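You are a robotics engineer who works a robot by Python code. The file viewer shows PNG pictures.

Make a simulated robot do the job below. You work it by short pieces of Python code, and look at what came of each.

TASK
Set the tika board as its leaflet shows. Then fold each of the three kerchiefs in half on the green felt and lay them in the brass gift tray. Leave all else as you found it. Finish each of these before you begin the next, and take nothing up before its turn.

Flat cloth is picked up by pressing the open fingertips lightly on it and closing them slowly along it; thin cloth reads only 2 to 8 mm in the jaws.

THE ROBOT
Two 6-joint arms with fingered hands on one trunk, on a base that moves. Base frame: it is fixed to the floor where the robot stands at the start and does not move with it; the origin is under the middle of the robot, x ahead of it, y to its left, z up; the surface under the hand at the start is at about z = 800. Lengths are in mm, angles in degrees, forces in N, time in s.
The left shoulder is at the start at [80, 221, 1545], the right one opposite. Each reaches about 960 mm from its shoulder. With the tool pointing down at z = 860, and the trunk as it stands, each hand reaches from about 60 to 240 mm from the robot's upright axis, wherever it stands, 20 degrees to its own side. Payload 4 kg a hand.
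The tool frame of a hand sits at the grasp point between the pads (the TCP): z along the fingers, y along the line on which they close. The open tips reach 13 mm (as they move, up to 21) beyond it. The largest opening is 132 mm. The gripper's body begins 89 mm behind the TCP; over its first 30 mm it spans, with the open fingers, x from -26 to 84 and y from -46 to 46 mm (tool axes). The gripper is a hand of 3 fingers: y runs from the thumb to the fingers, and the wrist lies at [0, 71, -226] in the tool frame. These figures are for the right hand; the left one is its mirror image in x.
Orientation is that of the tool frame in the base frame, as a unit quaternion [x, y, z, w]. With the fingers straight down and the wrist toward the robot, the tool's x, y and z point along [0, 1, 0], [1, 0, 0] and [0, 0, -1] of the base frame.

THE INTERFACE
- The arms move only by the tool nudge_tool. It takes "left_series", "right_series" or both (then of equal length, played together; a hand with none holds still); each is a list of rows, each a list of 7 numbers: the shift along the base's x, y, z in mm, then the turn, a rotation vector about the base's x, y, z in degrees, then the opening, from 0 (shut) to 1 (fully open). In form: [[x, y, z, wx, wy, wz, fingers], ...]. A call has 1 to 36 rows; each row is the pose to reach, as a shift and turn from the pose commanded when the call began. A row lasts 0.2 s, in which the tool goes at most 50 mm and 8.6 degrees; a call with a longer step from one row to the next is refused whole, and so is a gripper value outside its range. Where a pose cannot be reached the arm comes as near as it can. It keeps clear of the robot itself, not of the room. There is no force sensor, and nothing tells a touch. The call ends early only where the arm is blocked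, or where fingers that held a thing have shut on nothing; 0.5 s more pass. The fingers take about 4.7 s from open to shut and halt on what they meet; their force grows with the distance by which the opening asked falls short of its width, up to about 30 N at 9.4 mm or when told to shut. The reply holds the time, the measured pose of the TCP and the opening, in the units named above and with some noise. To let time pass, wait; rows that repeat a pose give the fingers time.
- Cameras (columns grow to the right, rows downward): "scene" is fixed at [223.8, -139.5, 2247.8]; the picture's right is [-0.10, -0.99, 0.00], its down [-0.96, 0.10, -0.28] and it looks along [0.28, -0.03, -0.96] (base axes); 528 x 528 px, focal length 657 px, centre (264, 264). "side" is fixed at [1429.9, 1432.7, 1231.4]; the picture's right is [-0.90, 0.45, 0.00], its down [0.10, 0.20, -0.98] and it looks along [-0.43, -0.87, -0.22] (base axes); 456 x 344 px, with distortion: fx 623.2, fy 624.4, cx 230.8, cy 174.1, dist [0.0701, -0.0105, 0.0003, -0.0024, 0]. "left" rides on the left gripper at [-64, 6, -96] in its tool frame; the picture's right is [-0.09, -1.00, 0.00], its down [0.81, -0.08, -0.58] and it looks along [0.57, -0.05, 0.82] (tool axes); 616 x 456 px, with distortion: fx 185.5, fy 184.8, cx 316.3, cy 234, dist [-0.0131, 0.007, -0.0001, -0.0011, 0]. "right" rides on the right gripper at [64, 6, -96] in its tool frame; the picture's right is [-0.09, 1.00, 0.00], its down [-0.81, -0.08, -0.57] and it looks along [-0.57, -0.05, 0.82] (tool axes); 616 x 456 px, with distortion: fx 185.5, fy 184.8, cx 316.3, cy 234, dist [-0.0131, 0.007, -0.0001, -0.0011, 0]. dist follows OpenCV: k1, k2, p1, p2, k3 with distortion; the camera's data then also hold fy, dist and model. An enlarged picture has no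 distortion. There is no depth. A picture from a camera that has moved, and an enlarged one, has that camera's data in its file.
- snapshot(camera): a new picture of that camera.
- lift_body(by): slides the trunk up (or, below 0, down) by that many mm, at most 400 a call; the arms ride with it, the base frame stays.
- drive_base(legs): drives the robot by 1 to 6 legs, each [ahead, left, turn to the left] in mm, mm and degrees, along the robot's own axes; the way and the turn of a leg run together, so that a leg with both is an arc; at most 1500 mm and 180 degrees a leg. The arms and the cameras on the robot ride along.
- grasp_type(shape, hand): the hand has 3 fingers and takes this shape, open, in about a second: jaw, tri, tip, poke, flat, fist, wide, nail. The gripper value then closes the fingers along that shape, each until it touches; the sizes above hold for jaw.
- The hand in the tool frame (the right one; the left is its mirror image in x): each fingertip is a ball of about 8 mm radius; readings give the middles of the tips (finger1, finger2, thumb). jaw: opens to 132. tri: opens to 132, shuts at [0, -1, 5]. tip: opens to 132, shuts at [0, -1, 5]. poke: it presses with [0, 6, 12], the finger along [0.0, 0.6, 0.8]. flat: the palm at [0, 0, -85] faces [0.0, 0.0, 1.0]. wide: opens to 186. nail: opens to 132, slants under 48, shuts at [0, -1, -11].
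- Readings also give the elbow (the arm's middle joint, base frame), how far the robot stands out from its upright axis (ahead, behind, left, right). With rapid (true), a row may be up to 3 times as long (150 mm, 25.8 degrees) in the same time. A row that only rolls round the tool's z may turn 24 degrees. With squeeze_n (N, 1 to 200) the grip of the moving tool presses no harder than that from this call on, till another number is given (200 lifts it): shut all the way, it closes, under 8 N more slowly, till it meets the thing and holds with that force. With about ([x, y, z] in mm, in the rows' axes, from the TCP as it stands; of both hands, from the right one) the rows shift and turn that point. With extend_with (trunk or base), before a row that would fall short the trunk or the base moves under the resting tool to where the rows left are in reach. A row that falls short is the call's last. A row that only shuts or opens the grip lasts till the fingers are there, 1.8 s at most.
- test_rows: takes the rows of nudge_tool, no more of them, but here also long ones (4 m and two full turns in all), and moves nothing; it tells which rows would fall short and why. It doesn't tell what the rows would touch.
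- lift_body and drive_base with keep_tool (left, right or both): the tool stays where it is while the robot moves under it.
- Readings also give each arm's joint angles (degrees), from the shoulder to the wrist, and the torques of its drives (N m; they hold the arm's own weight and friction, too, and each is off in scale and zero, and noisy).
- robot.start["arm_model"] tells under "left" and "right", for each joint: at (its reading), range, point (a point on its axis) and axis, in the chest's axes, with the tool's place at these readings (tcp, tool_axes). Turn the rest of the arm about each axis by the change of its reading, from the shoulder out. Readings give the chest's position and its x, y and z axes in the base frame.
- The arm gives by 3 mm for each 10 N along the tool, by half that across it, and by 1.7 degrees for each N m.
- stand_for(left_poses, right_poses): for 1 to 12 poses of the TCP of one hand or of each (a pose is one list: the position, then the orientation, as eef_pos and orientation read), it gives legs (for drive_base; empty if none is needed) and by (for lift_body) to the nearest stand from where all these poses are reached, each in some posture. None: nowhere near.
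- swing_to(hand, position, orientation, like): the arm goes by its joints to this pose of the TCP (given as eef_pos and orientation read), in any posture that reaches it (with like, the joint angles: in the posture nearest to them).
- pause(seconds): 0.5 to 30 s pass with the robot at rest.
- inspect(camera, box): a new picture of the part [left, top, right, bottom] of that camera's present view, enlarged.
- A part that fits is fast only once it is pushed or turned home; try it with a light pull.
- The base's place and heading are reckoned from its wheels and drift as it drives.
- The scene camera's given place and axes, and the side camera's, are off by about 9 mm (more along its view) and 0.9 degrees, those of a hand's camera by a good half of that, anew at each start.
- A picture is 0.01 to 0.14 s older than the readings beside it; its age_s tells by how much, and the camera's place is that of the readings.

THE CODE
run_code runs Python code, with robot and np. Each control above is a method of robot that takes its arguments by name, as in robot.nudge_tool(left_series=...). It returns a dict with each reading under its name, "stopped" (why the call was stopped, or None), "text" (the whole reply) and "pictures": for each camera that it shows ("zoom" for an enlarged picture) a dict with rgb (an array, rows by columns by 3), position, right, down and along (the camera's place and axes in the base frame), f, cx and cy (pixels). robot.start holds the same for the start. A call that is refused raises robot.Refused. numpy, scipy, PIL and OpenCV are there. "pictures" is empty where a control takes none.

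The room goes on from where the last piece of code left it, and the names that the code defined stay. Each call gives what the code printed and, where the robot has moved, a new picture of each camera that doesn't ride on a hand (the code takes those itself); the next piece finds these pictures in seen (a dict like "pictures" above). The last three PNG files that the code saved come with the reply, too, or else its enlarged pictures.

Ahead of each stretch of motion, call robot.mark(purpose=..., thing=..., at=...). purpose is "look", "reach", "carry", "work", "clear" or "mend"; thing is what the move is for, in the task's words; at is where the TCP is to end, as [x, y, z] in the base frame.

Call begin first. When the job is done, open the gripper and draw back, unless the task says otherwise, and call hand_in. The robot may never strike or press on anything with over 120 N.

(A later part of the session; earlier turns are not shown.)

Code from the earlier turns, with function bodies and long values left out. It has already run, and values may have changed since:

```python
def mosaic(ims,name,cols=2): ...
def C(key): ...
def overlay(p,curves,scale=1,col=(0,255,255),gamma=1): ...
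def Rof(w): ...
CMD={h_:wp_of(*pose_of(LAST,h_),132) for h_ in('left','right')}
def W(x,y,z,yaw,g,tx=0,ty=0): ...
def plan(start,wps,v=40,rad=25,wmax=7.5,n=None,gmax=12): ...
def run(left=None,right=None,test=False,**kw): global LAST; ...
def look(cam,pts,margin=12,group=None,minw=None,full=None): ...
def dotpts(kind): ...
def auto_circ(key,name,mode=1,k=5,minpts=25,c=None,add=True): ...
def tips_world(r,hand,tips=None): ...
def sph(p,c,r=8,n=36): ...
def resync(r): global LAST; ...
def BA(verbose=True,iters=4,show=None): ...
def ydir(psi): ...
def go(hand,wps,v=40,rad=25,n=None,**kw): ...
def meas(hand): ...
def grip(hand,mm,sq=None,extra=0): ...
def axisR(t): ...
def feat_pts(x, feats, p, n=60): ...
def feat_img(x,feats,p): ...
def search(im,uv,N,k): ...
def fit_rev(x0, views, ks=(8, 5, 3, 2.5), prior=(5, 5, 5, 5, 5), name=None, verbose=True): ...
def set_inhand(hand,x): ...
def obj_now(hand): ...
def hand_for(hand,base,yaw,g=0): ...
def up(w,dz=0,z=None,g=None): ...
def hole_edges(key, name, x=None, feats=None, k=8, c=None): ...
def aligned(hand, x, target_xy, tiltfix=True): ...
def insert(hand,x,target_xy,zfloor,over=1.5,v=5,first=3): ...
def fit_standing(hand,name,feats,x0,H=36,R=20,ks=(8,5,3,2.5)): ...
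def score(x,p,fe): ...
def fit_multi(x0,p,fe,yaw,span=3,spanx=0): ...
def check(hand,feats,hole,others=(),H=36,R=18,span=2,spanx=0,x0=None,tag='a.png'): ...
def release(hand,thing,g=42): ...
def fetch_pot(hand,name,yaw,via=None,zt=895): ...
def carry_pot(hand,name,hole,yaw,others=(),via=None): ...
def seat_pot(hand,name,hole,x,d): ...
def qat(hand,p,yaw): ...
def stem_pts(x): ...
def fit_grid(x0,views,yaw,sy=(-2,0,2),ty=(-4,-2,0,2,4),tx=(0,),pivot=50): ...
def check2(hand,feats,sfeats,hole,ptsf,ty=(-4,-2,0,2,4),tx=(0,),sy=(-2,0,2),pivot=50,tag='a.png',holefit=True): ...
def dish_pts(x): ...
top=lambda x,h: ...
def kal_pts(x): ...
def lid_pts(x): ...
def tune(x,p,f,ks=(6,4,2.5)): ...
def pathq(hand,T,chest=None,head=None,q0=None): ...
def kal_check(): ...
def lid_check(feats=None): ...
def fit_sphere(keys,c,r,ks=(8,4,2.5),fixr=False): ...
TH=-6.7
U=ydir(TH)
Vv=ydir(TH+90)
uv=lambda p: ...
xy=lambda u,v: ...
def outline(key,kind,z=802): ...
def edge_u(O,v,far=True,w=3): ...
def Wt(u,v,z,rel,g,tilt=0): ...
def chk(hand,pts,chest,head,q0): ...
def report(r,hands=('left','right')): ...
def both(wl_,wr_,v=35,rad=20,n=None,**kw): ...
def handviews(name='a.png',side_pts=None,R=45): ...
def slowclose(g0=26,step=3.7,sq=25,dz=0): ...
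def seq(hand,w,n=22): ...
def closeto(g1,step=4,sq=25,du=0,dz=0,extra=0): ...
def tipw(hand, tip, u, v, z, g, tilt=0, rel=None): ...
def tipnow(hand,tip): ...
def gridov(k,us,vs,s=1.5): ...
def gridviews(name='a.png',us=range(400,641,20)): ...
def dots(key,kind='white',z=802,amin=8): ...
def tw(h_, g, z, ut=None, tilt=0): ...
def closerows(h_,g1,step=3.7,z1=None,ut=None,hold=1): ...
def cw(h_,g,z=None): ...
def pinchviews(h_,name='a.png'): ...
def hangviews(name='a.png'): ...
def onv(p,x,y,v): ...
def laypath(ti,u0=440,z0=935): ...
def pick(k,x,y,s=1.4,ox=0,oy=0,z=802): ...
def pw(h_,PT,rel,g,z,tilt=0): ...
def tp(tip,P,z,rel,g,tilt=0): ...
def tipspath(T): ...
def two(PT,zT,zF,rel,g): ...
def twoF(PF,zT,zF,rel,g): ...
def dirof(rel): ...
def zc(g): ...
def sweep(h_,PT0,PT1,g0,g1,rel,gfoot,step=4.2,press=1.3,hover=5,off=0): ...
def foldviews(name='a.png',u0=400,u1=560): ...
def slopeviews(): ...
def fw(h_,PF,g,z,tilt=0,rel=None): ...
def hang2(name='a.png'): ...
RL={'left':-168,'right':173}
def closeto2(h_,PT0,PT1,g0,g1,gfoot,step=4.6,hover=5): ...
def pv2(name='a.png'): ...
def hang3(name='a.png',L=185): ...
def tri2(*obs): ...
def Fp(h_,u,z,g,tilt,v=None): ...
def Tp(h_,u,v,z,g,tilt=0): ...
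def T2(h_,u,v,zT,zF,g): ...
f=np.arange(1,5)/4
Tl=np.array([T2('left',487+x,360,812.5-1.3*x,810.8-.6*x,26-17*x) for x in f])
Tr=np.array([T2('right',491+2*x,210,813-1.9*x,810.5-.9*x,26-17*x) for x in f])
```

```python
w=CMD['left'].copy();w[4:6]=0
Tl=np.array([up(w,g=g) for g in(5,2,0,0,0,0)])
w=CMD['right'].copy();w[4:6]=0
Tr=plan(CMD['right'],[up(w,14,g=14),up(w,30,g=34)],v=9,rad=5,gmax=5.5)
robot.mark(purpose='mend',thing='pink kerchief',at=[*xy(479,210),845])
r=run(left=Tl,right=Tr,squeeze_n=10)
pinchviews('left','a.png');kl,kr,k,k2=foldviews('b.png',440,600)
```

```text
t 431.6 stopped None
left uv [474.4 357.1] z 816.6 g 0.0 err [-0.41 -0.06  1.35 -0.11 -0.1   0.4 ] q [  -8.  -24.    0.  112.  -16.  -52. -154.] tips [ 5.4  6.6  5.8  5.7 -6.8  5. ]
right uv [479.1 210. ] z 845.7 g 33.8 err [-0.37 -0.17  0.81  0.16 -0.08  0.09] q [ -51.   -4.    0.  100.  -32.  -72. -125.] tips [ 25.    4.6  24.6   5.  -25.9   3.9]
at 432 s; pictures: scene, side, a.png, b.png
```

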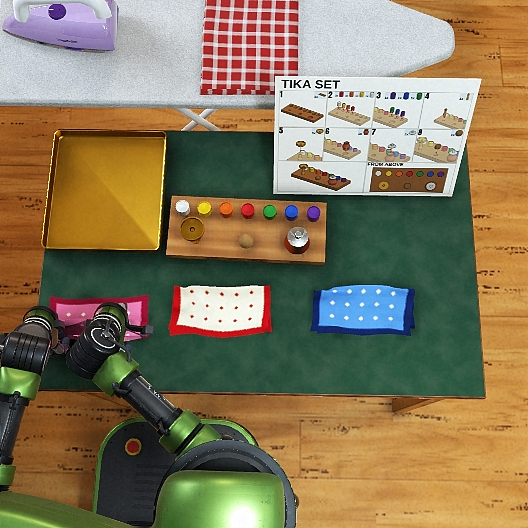

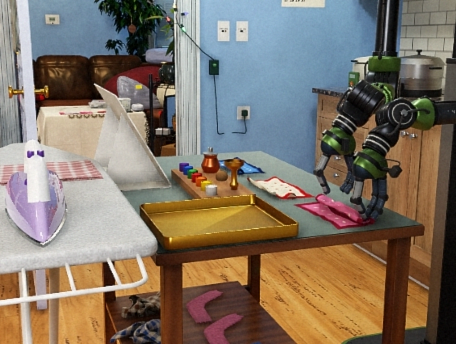

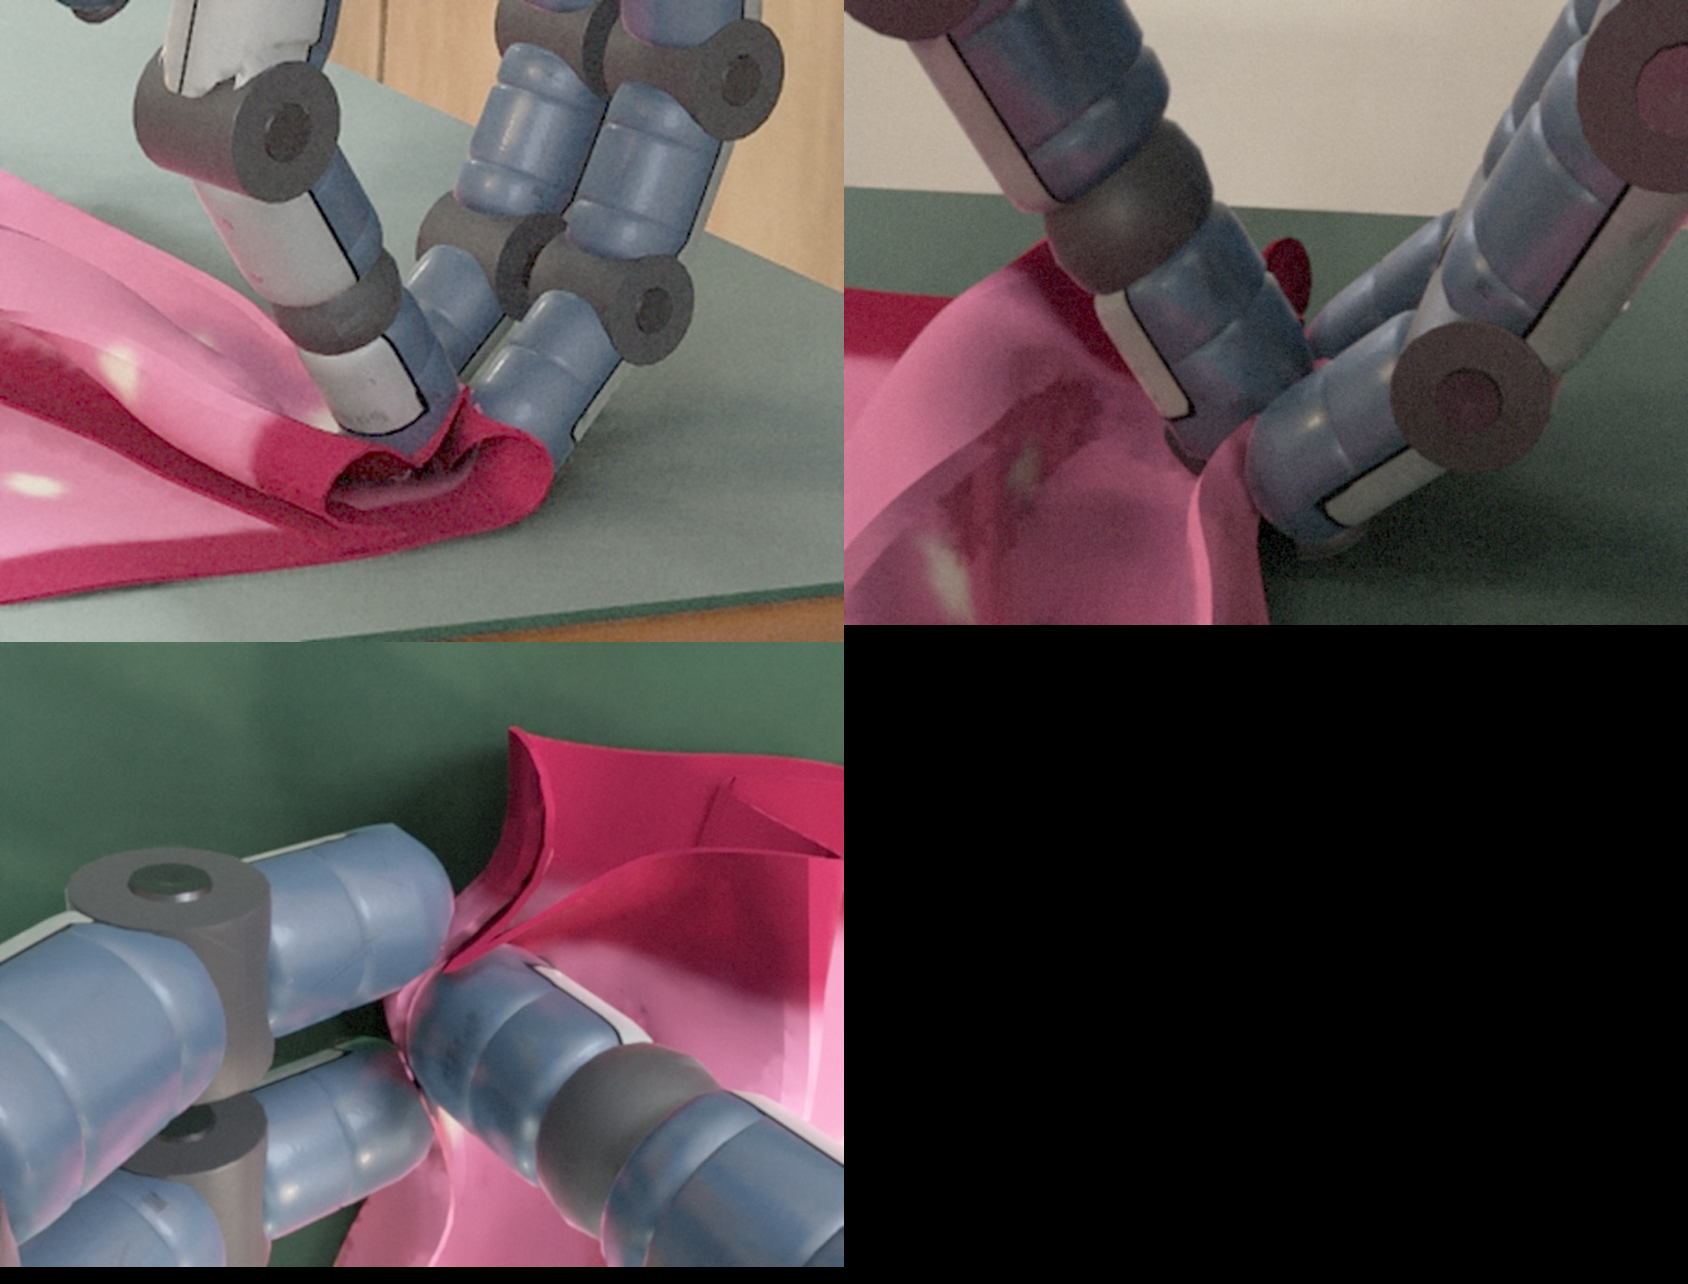

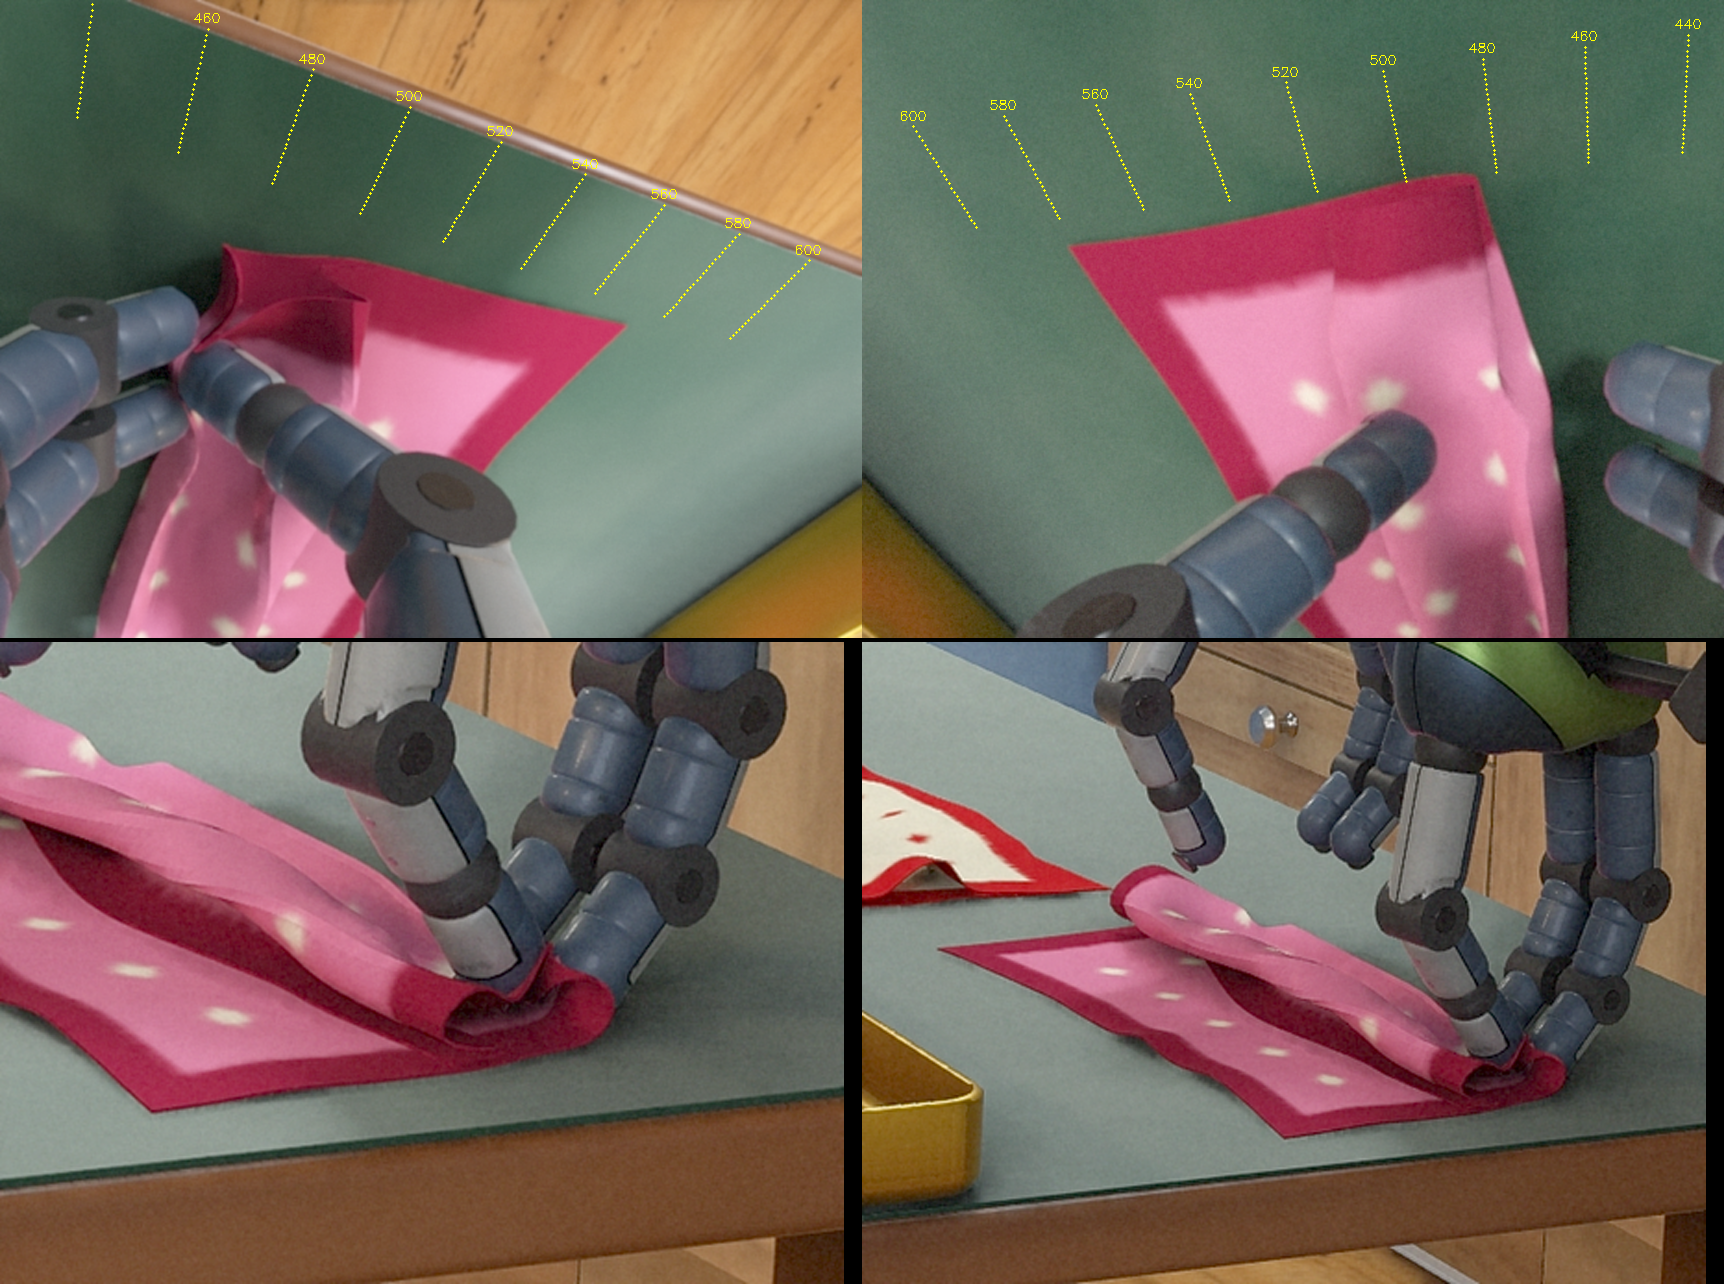

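```python
robot.mark(purpose='work',thing='pink kerchief',at=[*xy(478,354),868])
r=go('left',[Wt(475,357,835,RL['left'],0),Wt(480,354,868,RL['left'],0)],v=10,squeeze_n=10)
kl,kr,k,k2=gridviews('a.png',range(440,601,20))
```

```text
t 433.7 stopped None
left uv [479.9 353.6] z 867.6 g 0.0 err [-0.12 -0.38 -0.4  -0.11 -0.02  0.49] q [  -9.  -23.    0.  120.  -15.  -60. -156.] tips [ 5.   7.   5.8  5.7 -7.2  4.1]
at 434 s; pictures: scene, side, a.png
```

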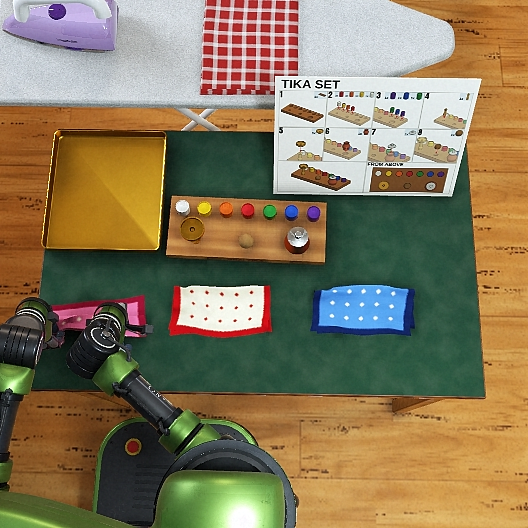

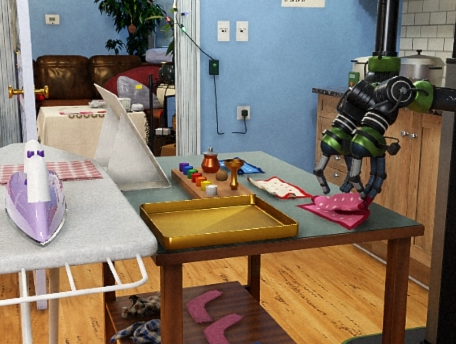

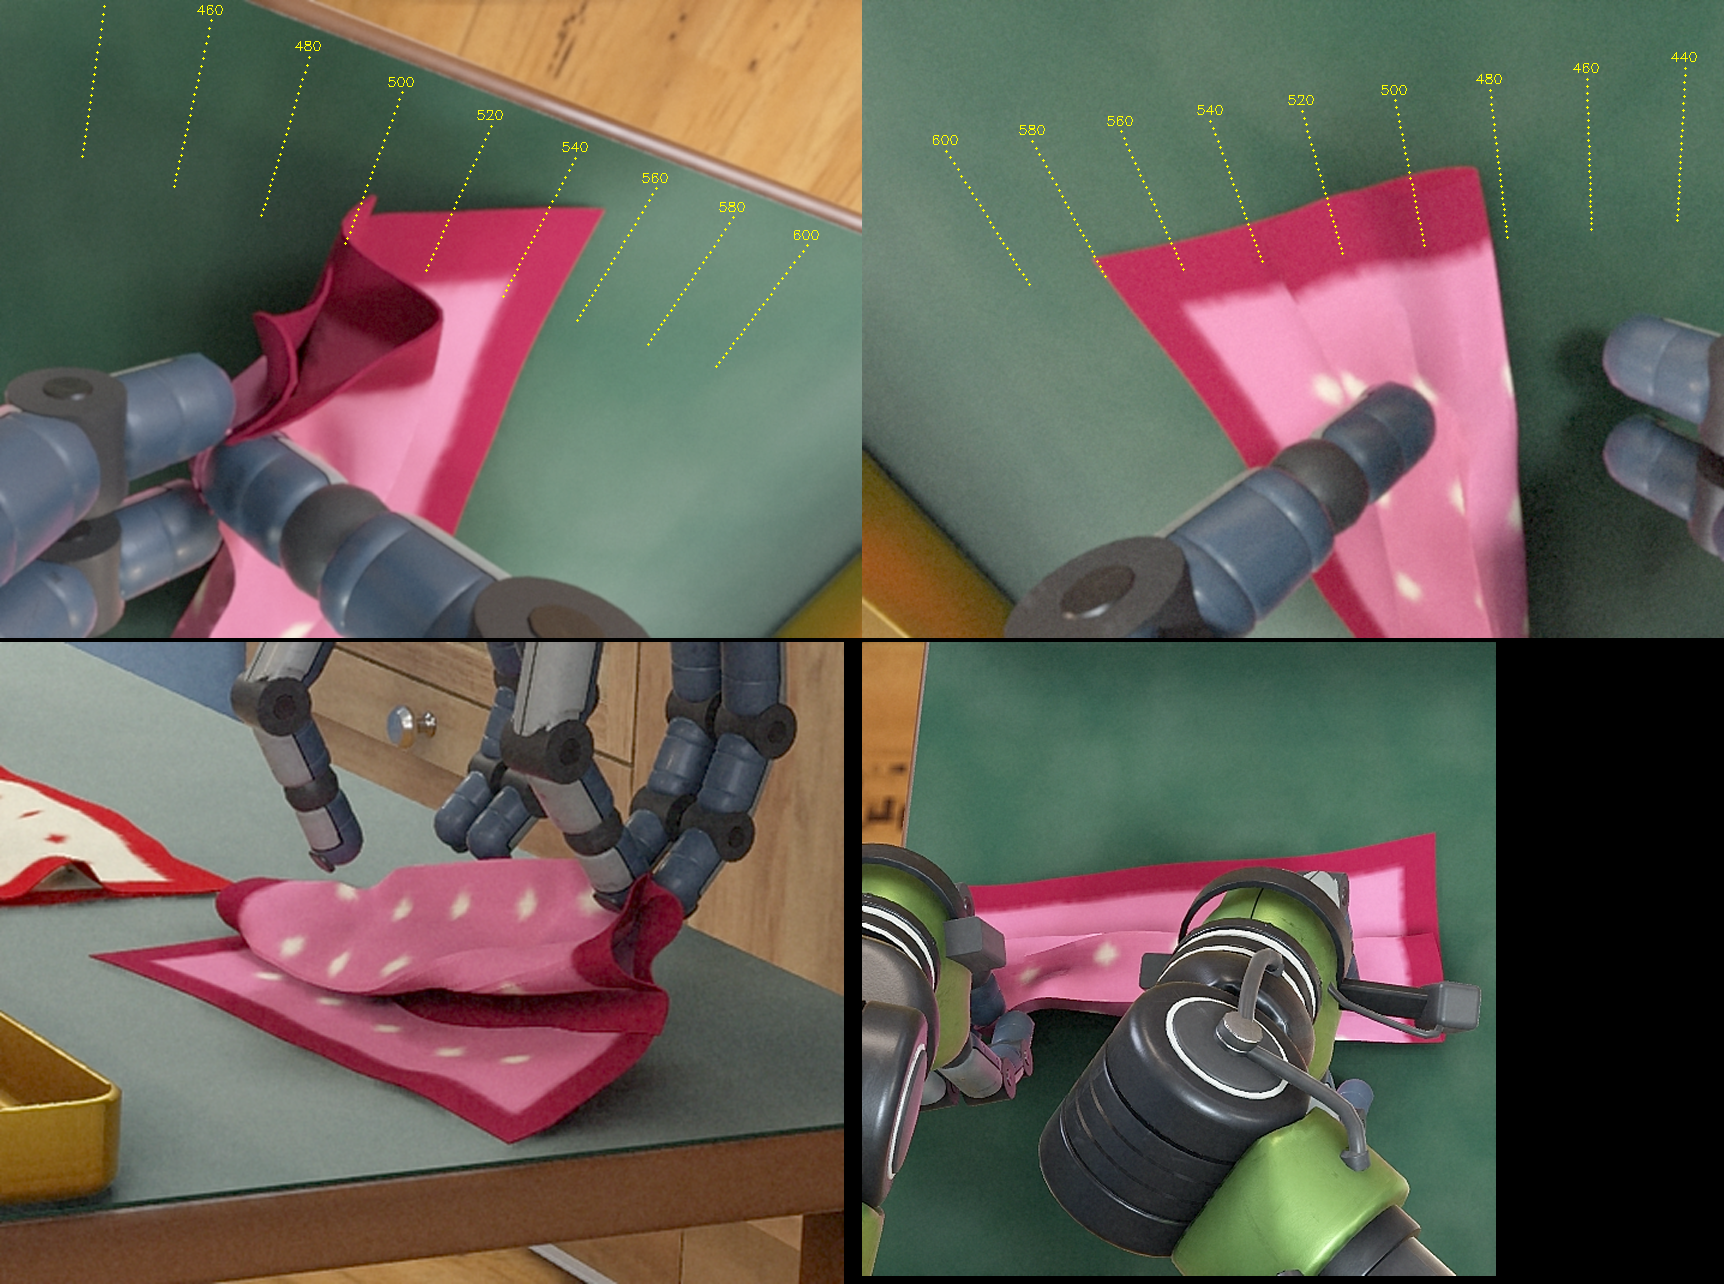

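```python
def rightend():
    a=look('right',np.array([[*xy(u,v),z] for u in(470,540) for v in(172,270) for z in(800,835)]),1,minw=60)
    b=look('left',np.array([[*xy(u,v),z] for u in(455,540) for v in(172,270) for z in(800,840)]),1,minw=60)
    d=look('side',np.array([[*xy(u,v),z] for u in(470,560) for v in(172,300) for z in(800,850)]),1,minw=50)
    mosaic([overlay(C(a),[],1.37,gamma=1.3),overlay(C(b),[],1.37,gamma=1.)[::-1],overlay(C(d),[],1.85,gamma=.9)],'a.png');return a,b,d
a,b,d=rightend()
print('row4 c5',tri2((kr,1424-862,385,1.4),(k,346,891-642,1.85)))
print('row4 c4',tri2((kr,1456-862,492,1.4),(k,402,910-642,1.85)))
print('row5 c5',tri2((kr,1352-862,385,1.4),(k,291,946-642,1.85)))
print('row1 c5',pick(kr,1327,388,ox=862),'corner',pick(kr,1095,259,ox=862),'row3',pick(kr,1508,378,ox=862,z=810))
```

```text
row4 c5 (array([501.8, 210.7, 825.6]), [0.5, 0.5])
row4 c4 (array([499.1, 242.7, 826.9]), [0.1, 0.1])
row5 c5 (array([524.8, 217.4, 810.2]), [0.6, 0.6])
row1 c5 [534.9 222.4] corner [580.2 181.7] row3 [483.4 219.6]
at 434 s; pictures: a.png
```

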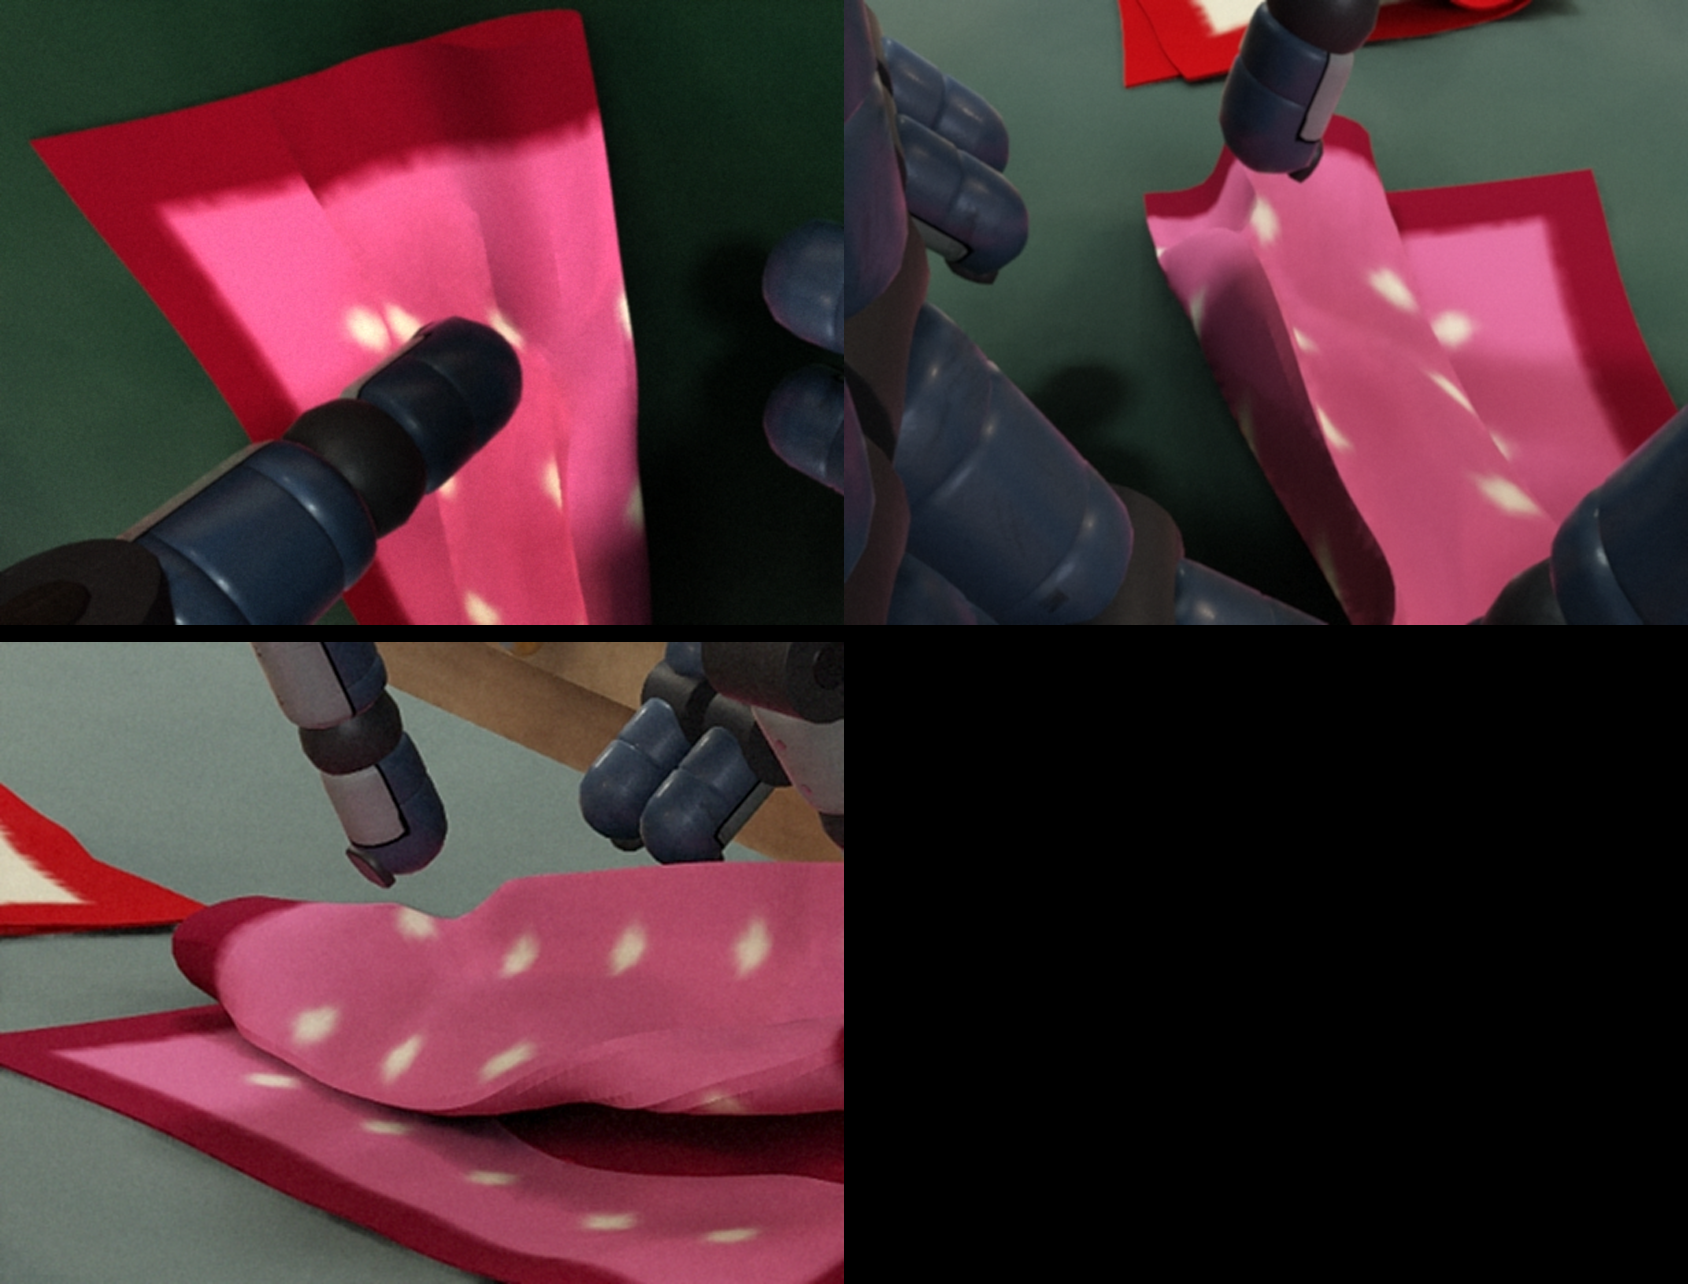

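```python
Tl,Tr=both([Wt(490,356,896,RL['left'],0)],[Wt(493,214,866,RL['right'],34)],v=10)
r=run(left=Tl,right=Tr,squeeze_n=10)
def rightend():
    a=look('right',np.array([[*xy(u,v),z] for u in(470,570) for v in(180,270) for z in(800,845)]),1,minw=60)
    b=look('left',np.array([[*xy(u,v),z] for u in(455,560) for v in(180,270) for z in(800,850)]),1,minw=60)
    d=look('side',np.array([[*xy(u,v),z] for u in(480,570) for v in(180,400) for z in(800,880)]),1,minw=50)
    mosaic([overlay(C(a),[],1.37,gamma=1.3),overlay(C(b),[],1.37,gamma=1.)[::-1],overlay(C(d),[],1.85,gamma=.9)],'a.png');return a,b,d
a,b,d=rightend()
```

```text
t 435.2 stopped None
left uv [490.2 355.5] z 896.0 g 0.0 err [ 0.11 -0.5   0.   -0.11 -0.02  0.49] q [  -8.  -22.    0.  124.  -14.  -65. -158.] tips [ 5.   7.   5.8  5.7 -7.2  4.1]
right uv [492.6 213.5] z 866.6 g 33.8 err [-0.5  -0.42  0.6   0.16 -0.15  0.17] q [ -50.   -2.    0.  101.  -31.  -74. -128.] tips [ 25.    4.6  24.6   5.  -25.9   3.9]
at 435 s; pictures: scene, side, a.png
```

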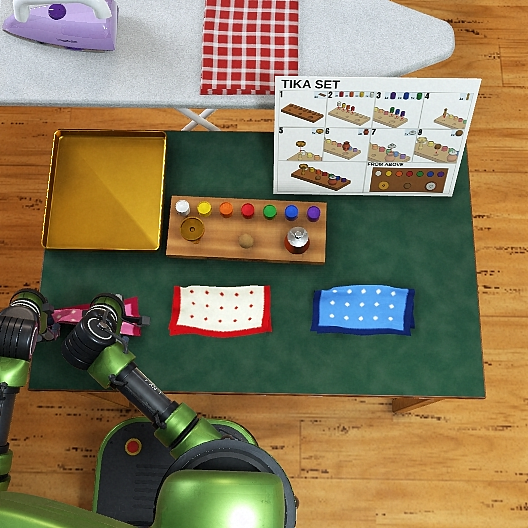

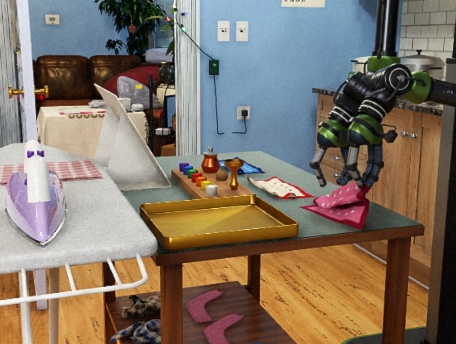

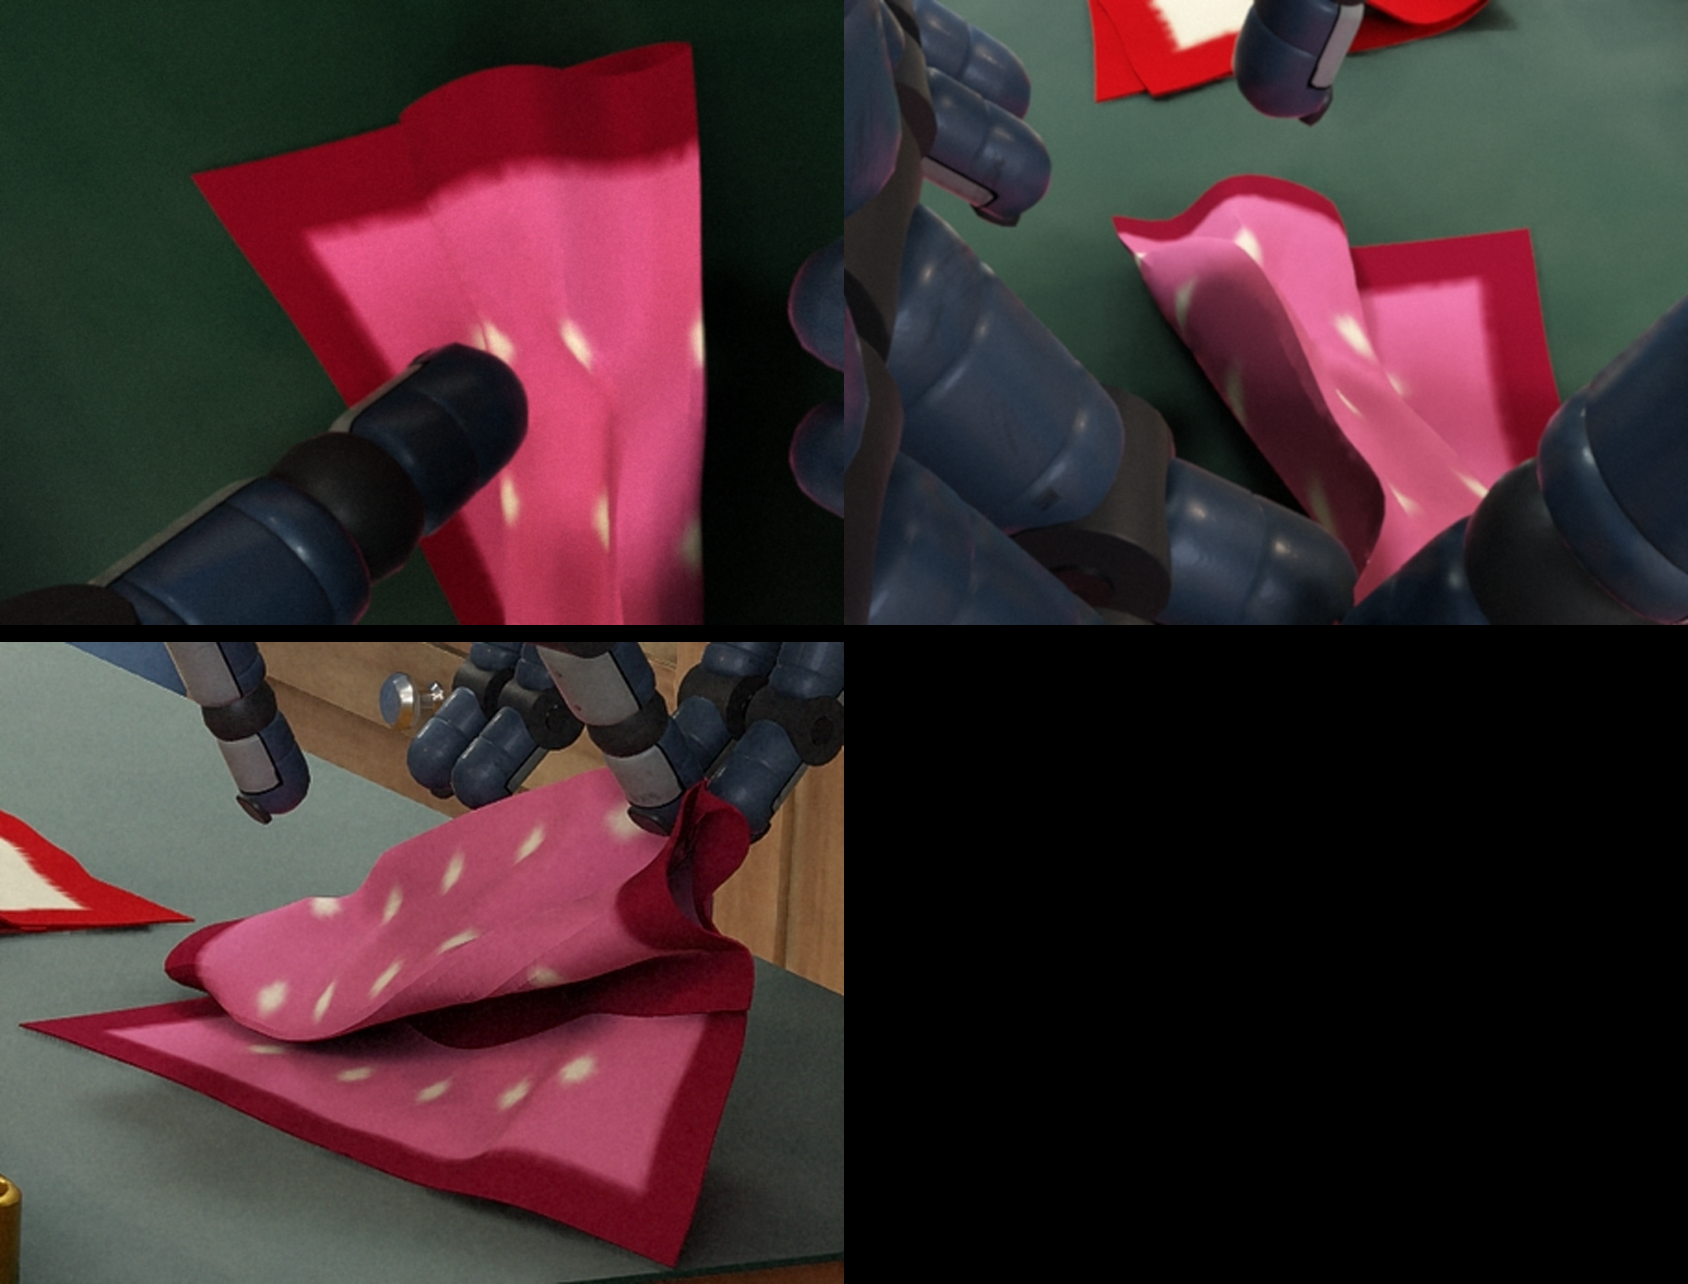

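```python
Hb=int(round(456*1.37))-1
print('row4 c5',tri2((a,577,340,1.37),(d,325,907-642,1.85),(b,1247-844,Hb-242,1.37)))
print('row3 c5',tri2((a,697,342,1.37),(b,1140-844,Hb-260,1.37)))
print('row3 c4',tri2((a,695,545,1.37),(b,1185-844,Hb-303,1.37)))
print('row4 c4',tri2((a,600,520,1.37),(d,392,905-642,1.85)))
print('row5 c5',tri2((a,495,340,1.37),(d,272,997-642,1.85),(b,1352-844,Hb-335,1.37)))
print('row5 c4',tri2((a,510,497,1.37),(d,323,1000-642,1.85)))
print('ridge end',tri2((a,612,410,1.37),(d,385,853-642,1.85)))
print('fold right end',tri2((a,690,43,1.37),(b,1114-844,Hb-216,1.37)),'corner',pick(a,192,175,s=1.37))
```

```text
row4 c5 (array([507.2, 220.5, 832.9]), [0.8, 0.7, 0.5])
row3 c5 (array([486.8, 221.9, 835.3]), [0.2, 0.2])
row3 c4 (array([490.4, 252.5, 849.9]), [0.4, 0.4])
row4 c4 (array([507.1, 253. , 840.9]), [0.3, 0.3])
row5 c5 (array([525.6, 229.9, 813.4]), [0.3, 0.7, 0.6])
row5 c4 (array([528.7, 261.6, 821.4]), [0.9, 0.9])
ridge end (array([498.6, 227.5, 846.7]), [2.5, 2.5])
fold right end (array([484.7, 180.9, 814.9]), [0.4, 0.4]) corner [576.6 197.2]
at 435 s; pictures: none, as the robot has not moved
```

```python
def Wr(u,v,z,rel,g,tilt=0,roll=0):
    t=-tilt*Vv+roll*U;return W(*xy(u,v),z,rel+TH,g,t[0],t[1])
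Tr=plan(CMD['right'],[Wr(496.5,220,850,179,32,0,10),Wr(496.5,223,836,179,28,0,14)],v=9,rad=5)
Tr=np.vstack([Tr,[Wr(496.5,223,836,179,g,0,14) for g in(23,18,14)]])
print(pathq('right',Tr))
robot.mark(purpose='reach',thing='pink kerchief',at=[*xy(496.5,223),836])
r=run(right=Tr,squeeze_n=10);pinchviews('right')
```

```text
{'err': np.float64(0.0), 'margin': array([ 58.,  60.,  46., 134.,  42.,  44.])}
t 438.9 stopped None
right uv [495.7 222.9] z 837.0 g 12.2 err [-0.83 -0.05  1.    0.1  -0.15  0.39] q [ -44.   -6.    0.  100.  -22.  -58. -125.] tips [10.3  3.   8.7  4.  -7.7  0.9]
at 439 s; pictures: scene, side, a.png
```

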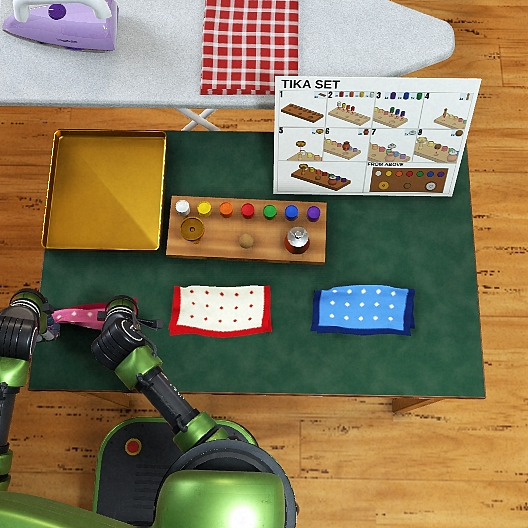

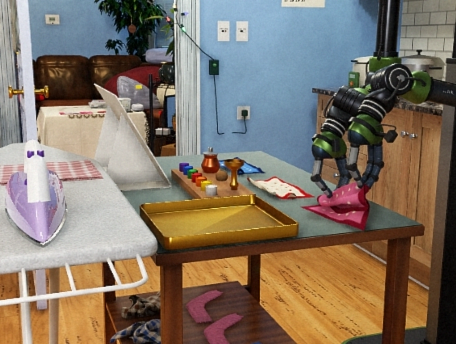

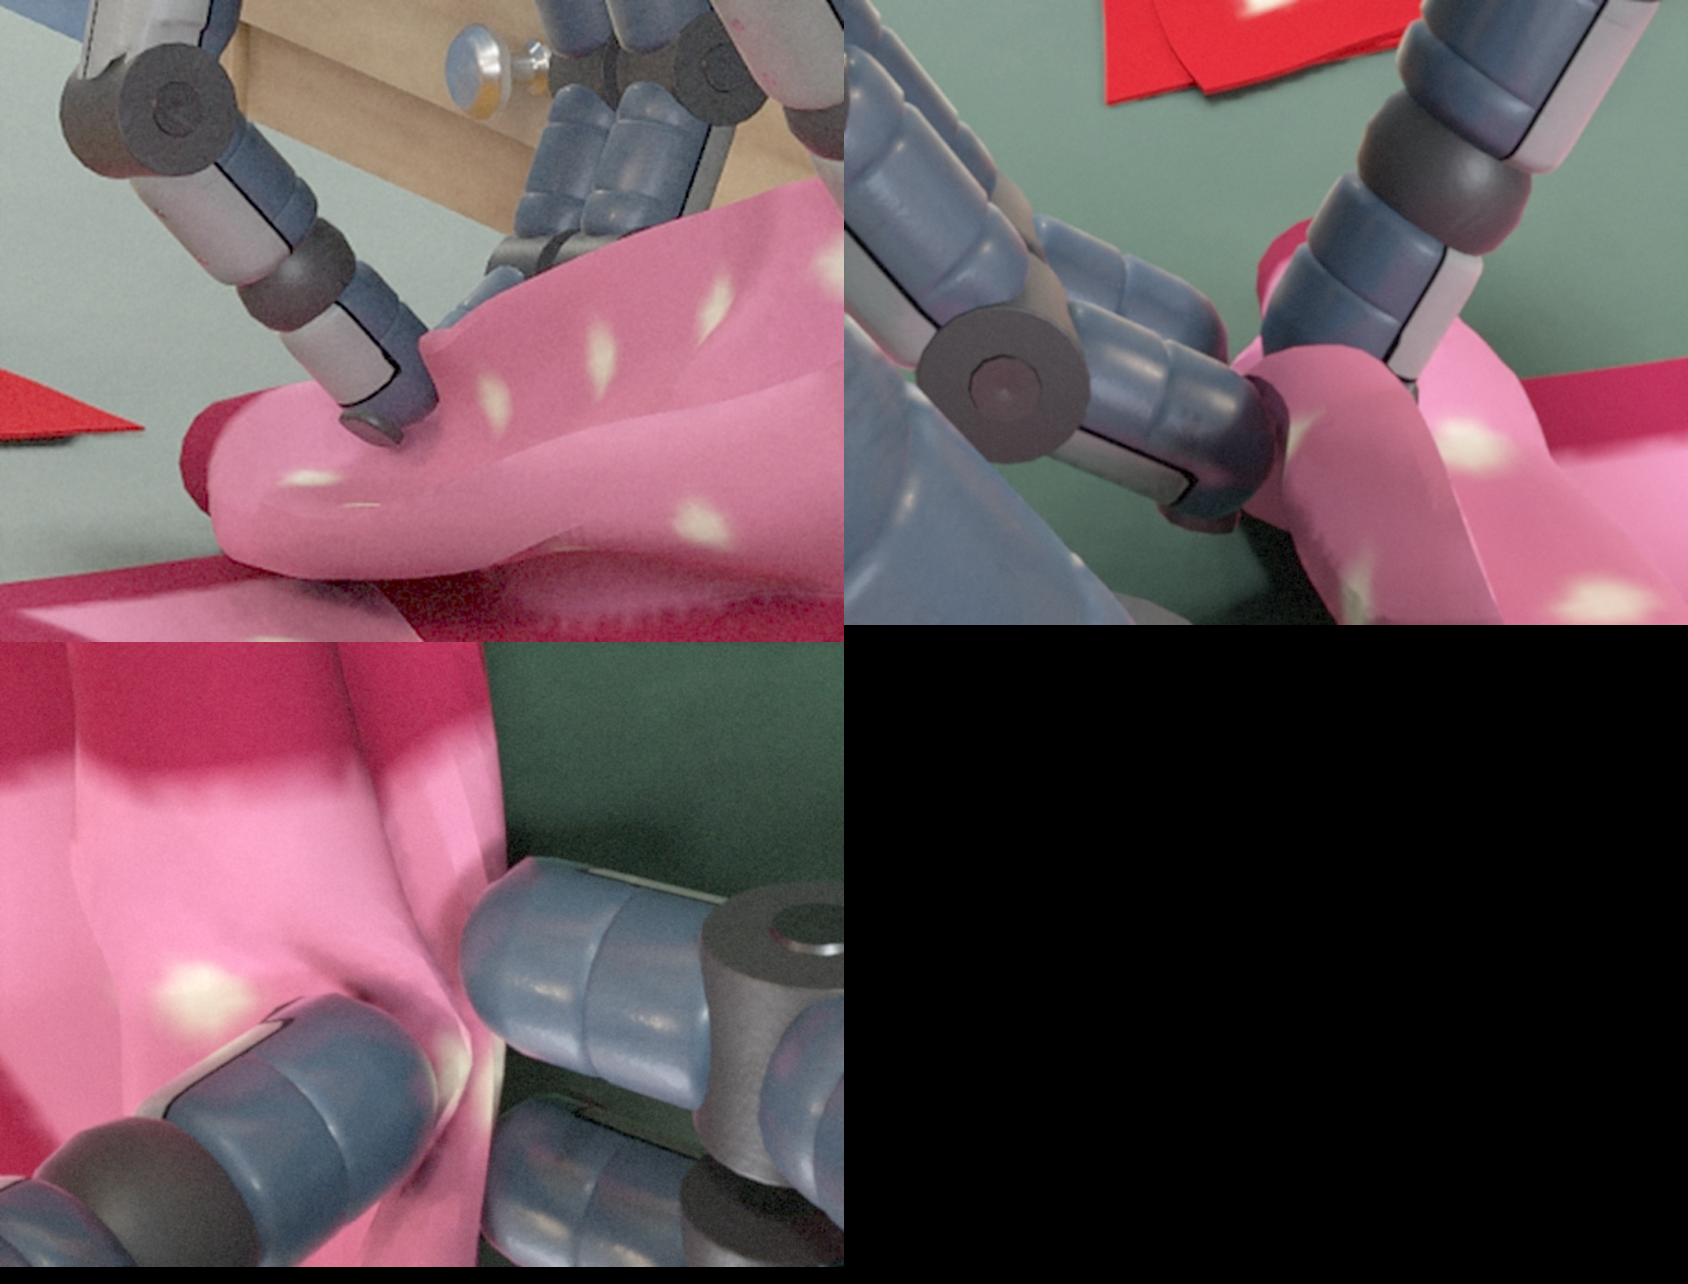

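```python
Tr=np.array([Wr(497,223,836,179,20,0,14),Wr(498,224,836,179,26,0,14),Wr(498,228,835,179,30,0,14),Wr(498,233,834,179,30,0,14)]+[Wr(498,234,834,179,g,0,14) for g in(25,20,15,11)])
r=run(right=Tr,squeeze_n=10);pinchviews('right')
```

```text
t 443.6 stopped None
right uv [497.4 233.5] z 835.0 g 7.8 err [-0.7  -0.4   1.    0.1  -0.15  0.39] q [ -45.   -5.    0.   98.  -23.  -58. -123.] tips [ 9.3  3.8  8.9  3.2 -8.   1.8]
at 444 s; pictures: scene, side, a.png
```

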